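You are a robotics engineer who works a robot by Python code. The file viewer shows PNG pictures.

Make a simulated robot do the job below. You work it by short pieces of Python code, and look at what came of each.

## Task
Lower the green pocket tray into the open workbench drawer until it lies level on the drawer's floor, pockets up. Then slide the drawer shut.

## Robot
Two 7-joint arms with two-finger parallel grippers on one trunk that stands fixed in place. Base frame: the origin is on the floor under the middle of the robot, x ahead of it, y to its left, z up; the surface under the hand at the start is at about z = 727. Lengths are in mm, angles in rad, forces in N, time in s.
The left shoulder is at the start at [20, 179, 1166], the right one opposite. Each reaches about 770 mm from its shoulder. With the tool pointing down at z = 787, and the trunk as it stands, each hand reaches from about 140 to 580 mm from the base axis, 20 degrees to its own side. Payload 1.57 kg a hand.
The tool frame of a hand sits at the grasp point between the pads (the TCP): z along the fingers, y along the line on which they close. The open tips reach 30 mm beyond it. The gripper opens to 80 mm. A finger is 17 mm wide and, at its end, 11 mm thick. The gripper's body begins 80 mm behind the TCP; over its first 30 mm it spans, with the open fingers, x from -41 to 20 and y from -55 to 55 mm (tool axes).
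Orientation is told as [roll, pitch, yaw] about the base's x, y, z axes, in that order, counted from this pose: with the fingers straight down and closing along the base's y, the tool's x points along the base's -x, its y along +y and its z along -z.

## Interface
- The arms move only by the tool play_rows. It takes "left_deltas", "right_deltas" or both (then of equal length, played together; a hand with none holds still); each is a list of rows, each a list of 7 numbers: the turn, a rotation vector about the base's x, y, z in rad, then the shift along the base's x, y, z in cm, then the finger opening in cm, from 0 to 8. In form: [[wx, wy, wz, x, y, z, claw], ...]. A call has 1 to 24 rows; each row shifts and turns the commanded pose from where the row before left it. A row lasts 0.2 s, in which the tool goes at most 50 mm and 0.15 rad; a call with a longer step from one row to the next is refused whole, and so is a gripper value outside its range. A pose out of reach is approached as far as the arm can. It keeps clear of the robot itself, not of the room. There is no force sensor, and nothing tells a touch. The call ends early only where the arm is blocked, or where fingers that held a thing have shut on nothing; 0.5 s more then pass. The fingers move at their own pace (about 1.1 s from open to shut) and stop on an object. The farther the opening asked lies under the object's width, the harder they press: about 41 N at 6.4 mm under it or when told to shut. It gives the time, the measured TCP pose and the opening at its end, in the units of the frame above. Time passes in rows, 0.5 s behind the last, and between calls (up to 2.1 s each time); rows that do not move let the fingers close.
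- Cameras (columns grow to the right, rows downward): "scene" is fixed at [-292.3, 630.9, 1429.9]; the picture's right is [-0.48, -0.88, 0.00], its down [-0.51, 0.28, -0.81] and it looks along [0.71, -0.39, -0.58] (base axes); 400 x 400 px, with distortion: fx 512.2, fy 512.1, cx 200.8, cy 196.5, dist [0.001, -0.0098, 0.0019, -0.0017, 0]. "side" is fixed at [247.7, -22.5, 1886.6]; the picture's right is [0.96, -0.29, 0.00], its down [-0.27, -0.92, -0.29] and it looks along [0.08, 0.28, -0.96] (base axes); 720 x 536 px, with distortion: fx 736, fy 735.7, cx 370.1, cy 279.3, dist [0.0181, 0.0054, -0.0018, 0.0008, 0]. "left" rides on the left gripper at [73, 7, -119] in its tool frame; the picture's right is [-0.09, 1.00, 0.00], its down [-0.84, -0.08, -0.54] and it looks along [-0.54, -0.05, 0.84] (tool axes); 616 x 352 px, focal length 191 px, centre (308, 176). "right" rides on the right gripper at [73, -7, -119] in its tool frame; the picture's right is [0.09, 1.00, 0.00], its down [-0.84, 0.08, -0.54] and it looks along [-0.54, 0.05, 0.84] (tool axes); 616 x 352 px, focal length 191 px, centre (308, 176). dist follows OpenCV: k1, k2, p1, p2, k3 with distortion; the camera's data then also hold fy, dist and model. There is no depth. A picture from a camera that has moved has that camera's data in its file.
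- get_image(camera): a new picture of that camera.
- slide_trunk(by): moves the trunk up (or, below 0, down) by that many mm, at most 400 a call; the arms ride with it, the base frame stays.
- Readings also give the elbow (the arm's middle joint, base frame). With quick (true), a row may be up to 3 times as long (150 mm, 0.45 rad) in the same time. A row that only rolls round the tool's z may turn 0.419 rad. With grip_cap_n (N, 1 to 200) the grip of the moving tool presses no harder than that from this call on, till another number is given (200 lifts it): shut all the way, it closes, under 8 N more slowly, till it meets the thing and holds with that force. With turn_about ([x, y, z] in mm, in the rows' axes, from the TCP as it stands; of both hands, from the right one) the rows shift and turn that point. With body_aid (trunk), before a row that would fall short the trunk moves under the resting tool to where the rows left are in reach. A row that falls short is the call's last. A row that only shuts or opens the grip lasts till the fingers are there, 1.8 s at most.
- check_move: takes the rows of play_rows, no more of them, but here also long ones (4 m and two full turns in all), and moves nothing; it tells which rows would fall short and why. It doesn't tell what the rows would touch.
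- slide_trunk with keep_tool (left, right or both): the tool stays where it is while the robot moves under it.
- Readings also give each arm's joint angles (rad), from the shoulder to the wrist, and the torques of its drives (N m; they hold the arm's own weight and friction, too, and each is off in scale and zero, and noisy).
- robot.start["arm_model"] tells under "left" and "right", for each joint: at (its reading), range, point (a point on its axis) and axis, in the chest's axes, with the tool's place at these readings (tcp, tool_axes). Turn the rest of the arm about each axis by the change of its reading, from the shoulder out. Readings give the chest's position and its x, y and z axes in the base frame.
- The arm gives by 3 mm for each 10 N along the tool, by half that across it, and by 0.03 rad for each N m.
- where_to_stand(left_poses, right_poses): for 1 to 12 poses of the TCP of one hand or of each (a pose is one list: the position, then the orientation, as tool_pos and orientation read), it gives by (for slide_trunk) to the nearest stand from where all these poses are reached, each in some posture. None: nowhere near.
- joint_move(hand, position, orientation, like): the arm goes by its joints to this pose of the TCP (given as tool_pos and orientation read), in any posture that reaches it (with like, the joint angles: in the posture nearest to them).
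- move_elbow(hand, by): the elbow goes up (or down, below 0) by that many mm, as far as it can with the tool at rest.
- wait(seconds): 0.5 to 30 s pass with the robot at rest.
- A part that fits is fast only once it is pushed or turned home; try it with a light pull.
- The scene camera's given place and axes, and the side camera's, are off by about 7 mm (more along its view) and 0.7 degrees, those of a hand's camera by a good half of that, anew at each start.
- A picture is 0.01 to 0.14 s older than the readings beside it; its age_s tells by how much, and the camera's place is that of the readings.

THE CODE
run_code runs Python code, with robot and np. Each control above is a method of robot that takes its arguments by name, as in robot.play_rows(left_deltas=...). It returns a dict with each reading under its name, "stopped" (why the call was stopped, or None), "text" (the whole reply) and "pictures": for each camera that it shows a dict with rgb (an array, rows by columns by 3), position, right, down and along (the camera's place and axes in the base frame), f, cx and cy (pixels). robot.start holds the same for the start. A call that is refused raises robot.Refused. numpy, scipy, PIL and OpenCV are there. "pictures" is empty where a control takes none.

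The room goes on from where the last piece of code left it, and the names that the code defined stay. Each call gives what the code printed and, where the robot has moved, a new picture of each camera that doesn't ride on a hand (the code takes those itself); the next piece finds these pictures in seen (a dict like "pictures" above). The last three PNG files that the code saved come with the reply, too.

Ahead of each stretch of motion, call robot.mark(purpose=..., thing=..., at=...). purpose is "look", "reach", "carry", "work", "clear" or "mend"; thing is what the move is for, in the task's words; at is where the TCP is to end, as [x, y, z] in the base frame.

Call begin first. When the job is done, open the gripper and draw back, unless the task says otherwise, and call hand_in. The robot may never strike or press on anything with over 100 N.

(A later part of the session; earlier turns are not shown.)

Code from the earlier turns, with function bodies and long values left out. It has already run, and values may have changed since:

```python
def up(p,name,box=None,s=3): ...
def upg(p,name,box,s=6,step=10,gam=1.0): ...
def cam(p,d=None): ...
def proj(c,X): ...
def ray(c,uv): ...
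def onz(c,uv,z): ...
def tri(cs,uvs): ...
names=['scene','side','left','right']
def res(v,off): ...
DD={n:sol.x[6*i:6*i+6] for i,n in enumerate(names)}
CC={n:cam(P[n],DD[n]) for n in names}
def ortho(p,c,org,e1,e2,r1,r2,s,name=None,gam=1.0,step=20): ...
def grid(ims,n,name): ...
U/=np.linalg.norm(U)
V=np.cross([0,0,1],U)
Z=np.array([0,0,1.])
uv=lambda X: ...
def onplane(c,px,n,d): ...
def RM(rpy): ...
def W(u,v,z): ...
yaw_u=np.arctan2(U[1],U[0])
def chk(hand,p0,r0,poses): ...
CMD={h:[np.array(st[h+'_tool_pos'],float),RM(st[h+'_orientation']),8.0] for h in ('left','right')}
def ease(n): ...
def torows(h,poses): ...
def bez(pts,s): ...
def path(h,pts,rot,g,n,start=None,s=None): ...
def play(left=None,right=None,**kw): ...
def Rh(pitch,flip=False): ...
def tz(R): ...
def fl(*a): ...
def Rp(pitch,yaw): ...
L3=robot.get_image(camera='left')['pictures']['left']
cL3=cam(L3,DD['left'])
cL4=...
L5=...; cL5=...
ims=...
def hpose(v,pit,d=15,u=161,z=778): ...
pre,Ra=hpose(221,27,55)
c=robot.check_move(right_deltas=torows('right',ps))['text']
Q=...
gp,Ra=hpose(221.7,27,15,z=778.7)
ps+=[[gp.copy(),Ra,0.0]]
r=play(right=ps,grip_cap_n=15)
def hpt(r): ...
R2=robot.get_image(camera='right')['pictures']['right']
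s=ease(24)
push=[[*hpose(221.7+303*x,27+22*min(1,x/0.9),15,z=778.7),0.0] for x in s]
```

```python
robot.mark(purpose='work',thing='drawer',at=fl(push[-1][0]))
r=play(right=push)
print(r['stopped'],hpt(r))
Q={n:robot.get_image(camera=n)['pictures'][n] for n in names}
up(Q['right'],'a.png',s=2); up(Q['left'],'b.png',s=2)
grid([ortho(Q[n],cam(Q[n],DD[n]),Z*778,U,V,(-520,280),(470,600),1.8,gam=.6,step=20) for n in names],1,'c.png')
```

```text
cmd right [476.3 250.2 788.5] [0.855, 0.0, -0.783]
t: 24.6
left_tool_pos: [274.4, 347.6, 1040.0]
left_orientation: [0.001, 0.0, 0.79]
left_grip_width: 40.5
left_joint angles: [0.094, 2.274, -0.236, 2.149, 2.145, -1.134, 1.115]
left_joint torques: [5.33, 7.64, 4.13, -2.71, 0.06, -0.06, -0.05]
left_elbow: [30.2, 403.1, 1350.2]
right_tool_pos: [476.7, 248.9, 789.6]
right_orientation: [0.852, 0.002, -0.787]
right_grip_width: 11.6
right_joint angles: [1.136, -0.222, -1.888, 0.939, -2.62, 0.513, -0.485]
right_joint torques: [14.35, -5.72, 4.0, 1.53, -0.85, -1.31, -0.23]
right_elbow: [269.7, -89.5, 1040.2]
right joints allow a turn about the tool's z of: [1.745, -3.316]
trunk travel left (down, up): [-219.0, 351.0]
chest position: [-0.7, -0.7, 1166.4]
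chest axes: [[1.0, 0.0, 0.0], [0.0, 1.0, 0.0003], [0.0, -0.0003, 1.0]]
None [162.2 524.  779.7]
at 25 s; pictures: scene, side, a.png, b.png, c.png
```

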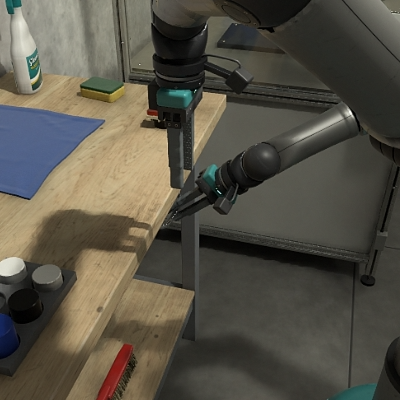

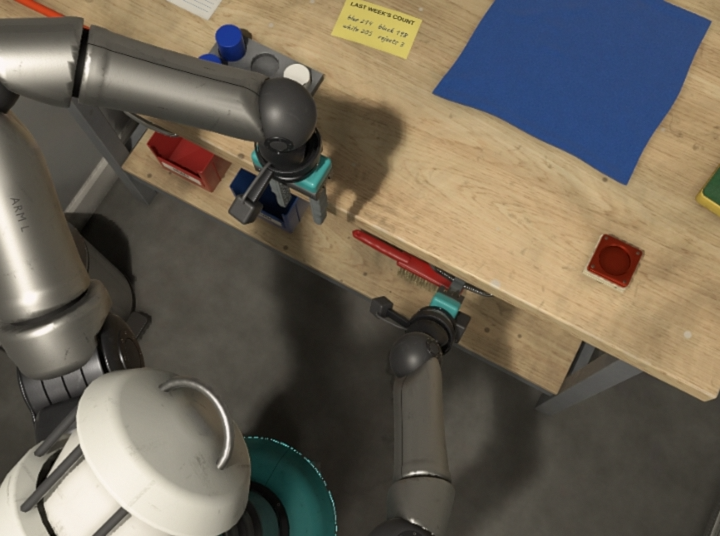

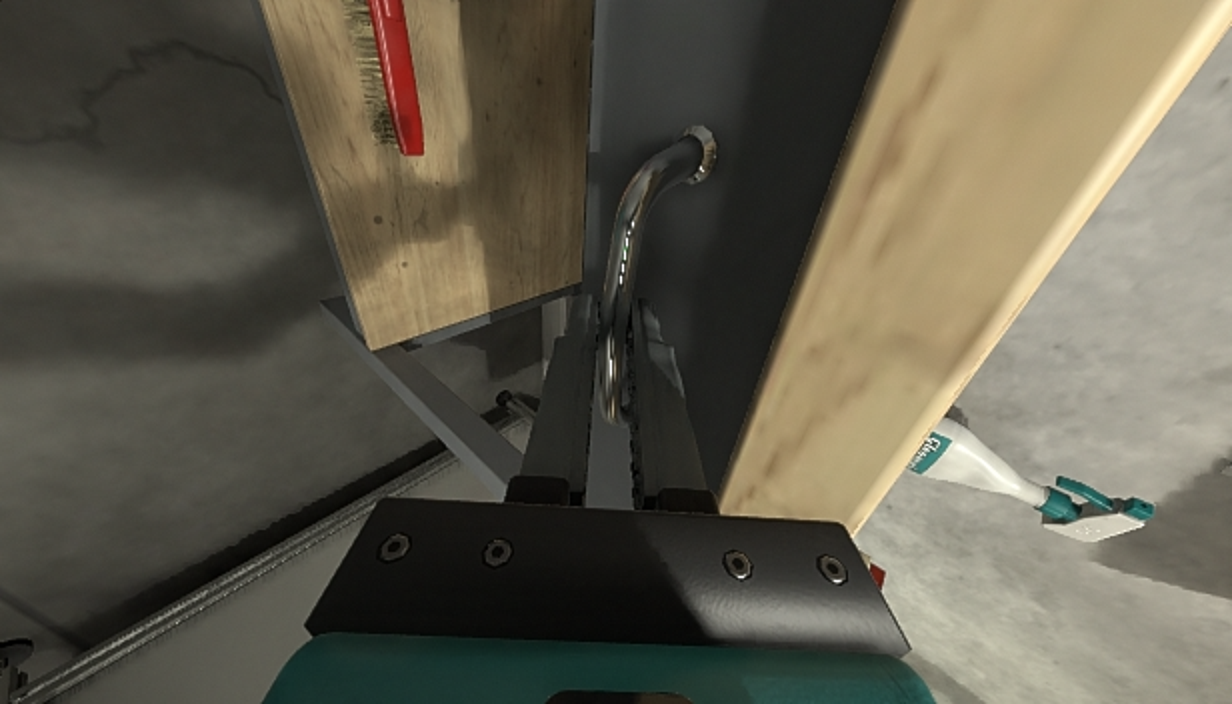

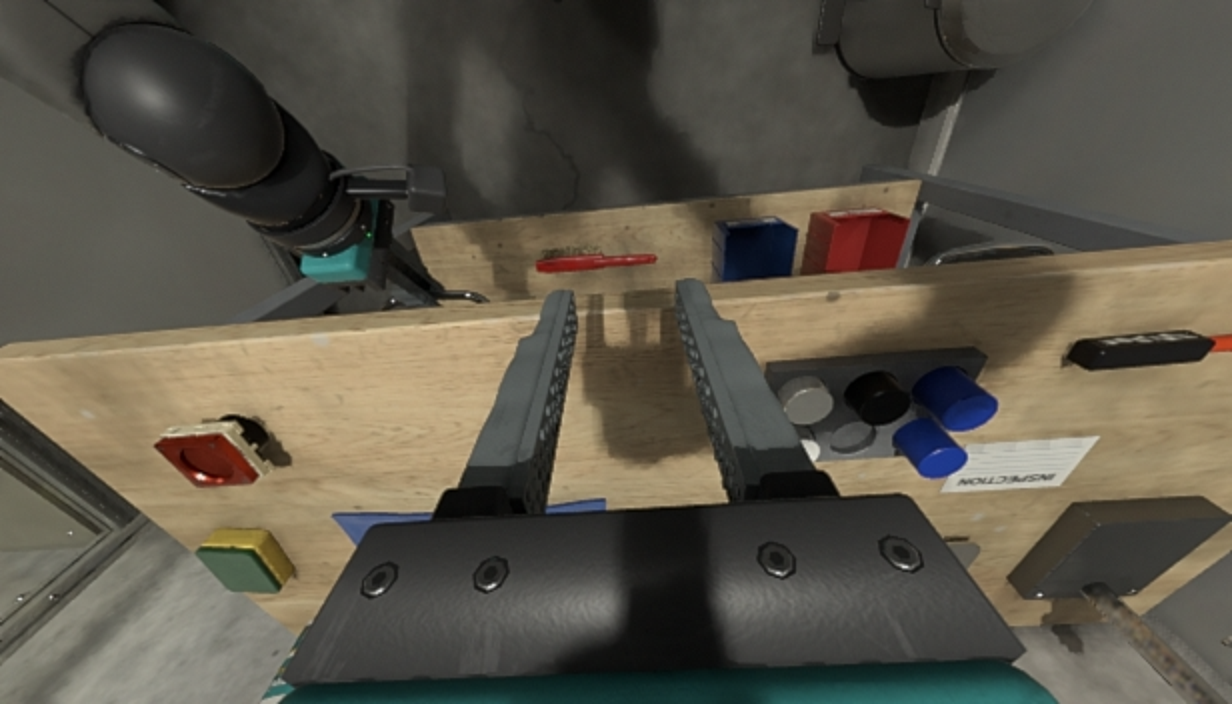

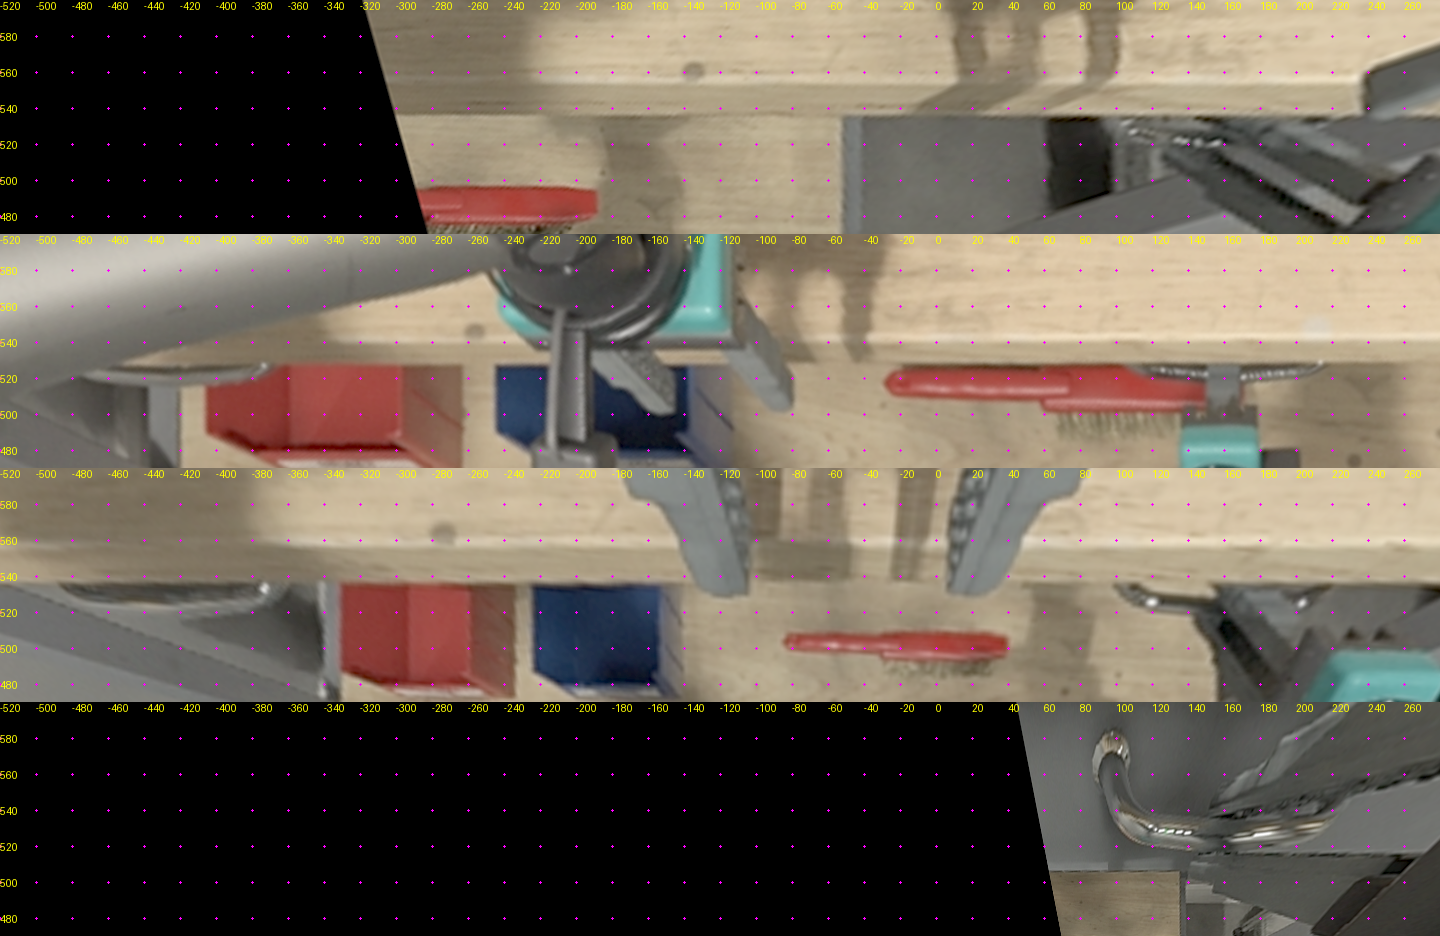

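```python
ims=[]
for n in ('side','left'):
    for u0 in (-426,161):
        ims.append(ortho(Q[n],cam(Q[n],DD[n]),Z*778,U,V,(u0-70,u0+70),(500,560),5,gam=.6,step=10))
grid(ims,2,'a.png')
p_,R_,_=CMD['right']
fin=W(190,370,900)
rel=[[p_-V*0.7,R_,2.6]]
rel+=path('right',[p_-tz(R_)*90,fin],Rp(35,yaw_u),None,9,start=rel[-1])
for q in rel[1:]:
    d=np.linalg.norm(q[0]-p_); q[2]=2.6 if d<90 else 8.0
print([ (uv(q[0]),q[2]) for q in rel])
print(robot.check_move(right_deltas=torows('right',rel))['text'])
```

```text
[(array([161. , 512.7, 788.5]), 2.6), (array([161. , 508.5, 792.2]), 2.6), (array([161.4, 496.4, 802.6]), 2.6), (array([162.9, 477.7, 818.4]), 2.6), (array([166.2, 454.5, 837.2]), 2.6), (array([171.3, 429.6, 856.6]), 8.0), (array([177.7, 406.1, 874.2]), 8.0), (array([183.8, 386.9, 888.1]), 8.0), (array([188.3, 374.4, 897. ]), 8.0), (array([190., 370., 900.]), 8.0)]
every row is in reach
at 25 s; pictures: scene, side, a.png
```

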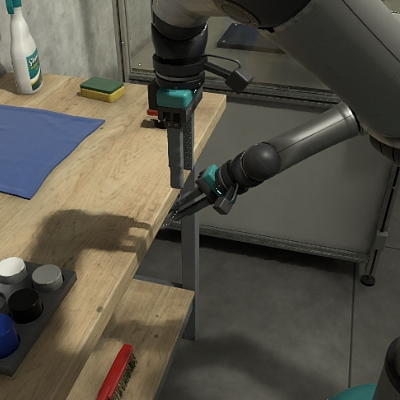

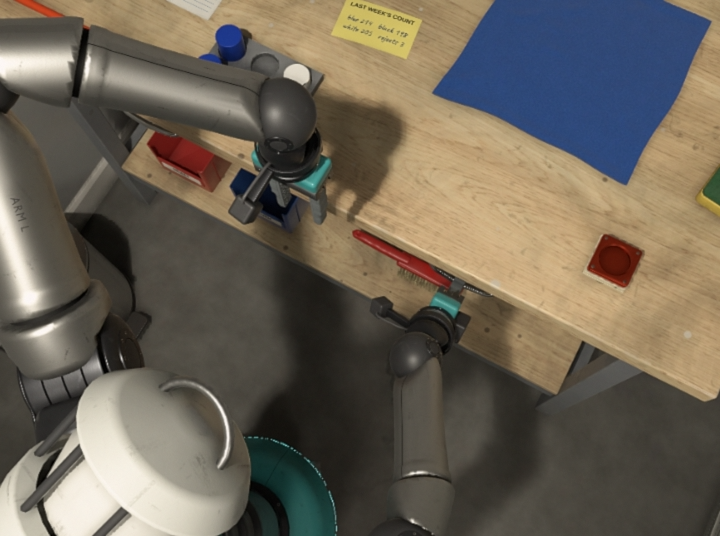

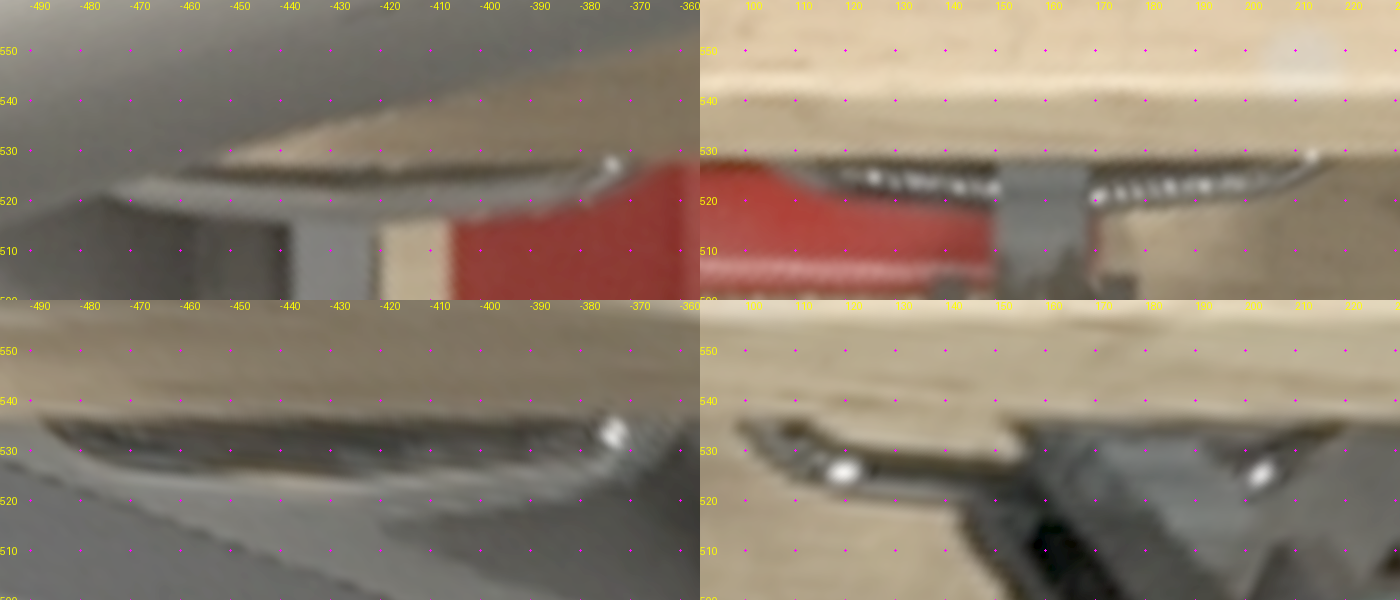

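```python
rel[5][2]=2.6
robot.mark(purpose='clear',thing='drawer handle',at=fl(fin))
r=play(right=rel)
Q={n:robot.get_image(camera=n)['pictures'][n] for n in names}
up(Q['right'],'b.png',s=2)
ims=[]
for n in ('side','left'):
    for u0 in (-426,161):
        ims.append(ortho(Q[n],cam(Q[n],DD[n]),Z*778,U,V,(u0-70,u0+70),(500,560),5,gam=.6,step=10))
grid(ims,2,'a.png')
```

```text
cmd right [395.7 128.1 900. ] [0.611, 0.0, -0.783]
t: 27.3
left_tool_pos: [274.5, 347.6, 1039.8]
left_orientation: [0.001, 0.0, 0.79]
left_grip_width: 40.5
left_joint angles: [0.093, 2.272, -0.236, 2.149, 2.145, -1.133, 1.115]
left_joint torques: [5.36, 8.52, 4.31, -2.85, 0.07, -0.04, -0.05]
left_elbow: [30.2, 403.1, 1350.2]
right_tool_pos: [396.5, 127.1, 900.1]
right_orientation: [0.615, 0.001, -0.784]
right_grip_width: 79.7
right_joint angles: [1.529, 0.227, -1.854, 1.876, -2.271, 0.967, -0.435]
right_joint torques: [12.19, 0.06, 4.36, 0.5, -0.35, -0.39, -0.04]
right_elbow: [310.2, -219.1, 1144.7]
right joints allow a turn about the tool's z of: [4.363, -3.665]
trunk travel left (down, up): [-219.0, 351.0]
chest position: [-0.7, -0.3, 1167.0]
chest axes: [[1.0, 0.0, 0.0], [0.0, 1.0, -0.0001], [0.0, 0.0001, 1.0]]
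at 27 s; pictures: scene, side, b.png, a.png
```

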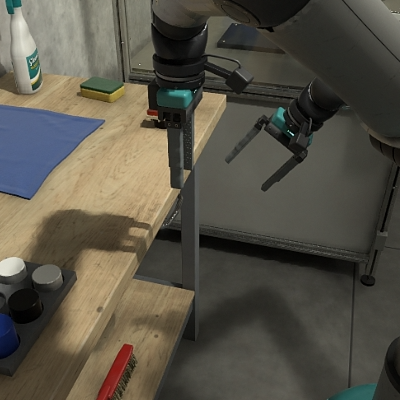

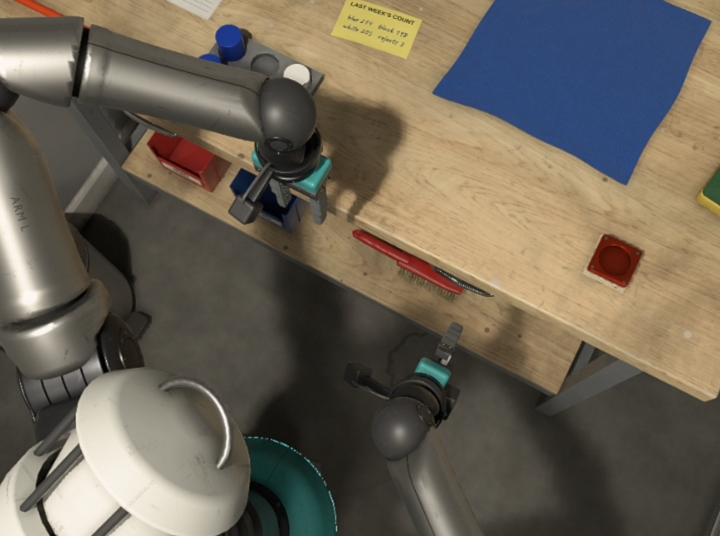

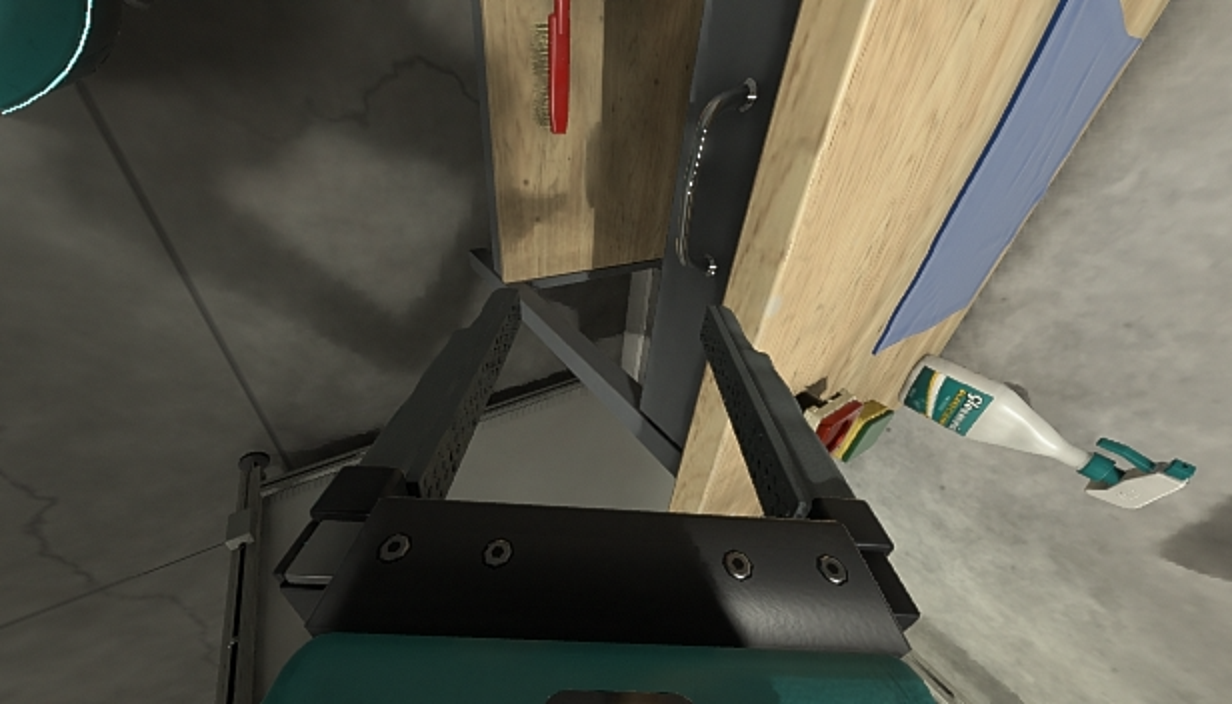

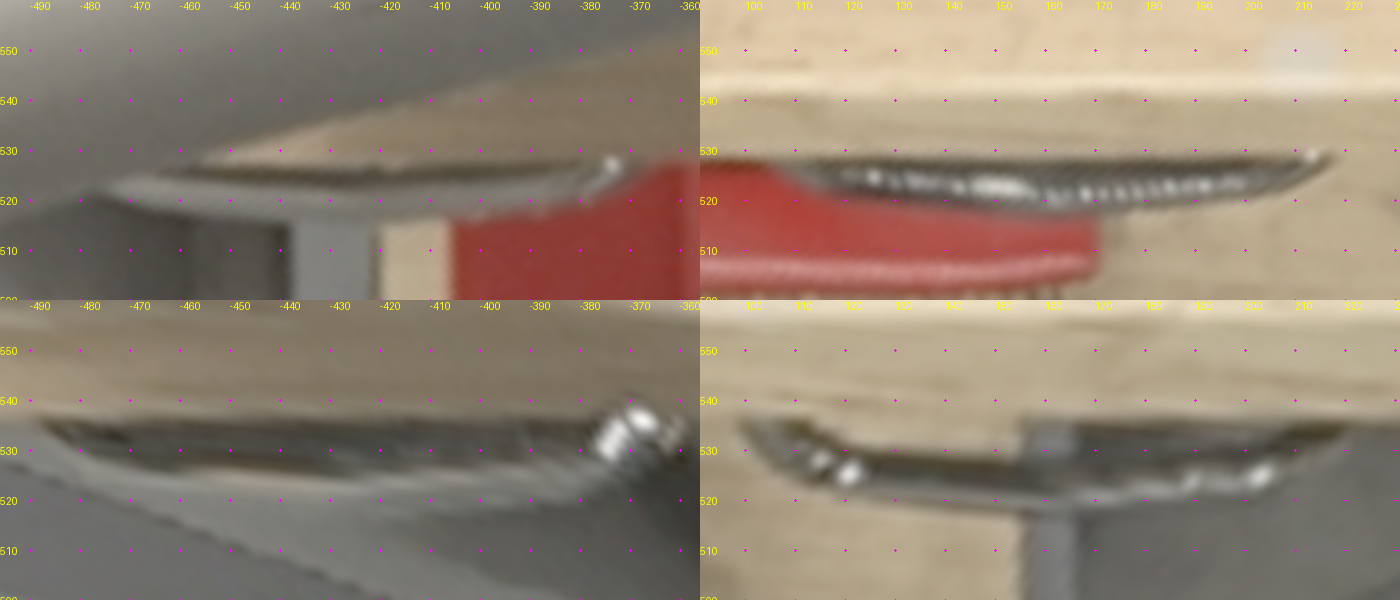

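Request:
hand_in()

```text
Handed in.
```

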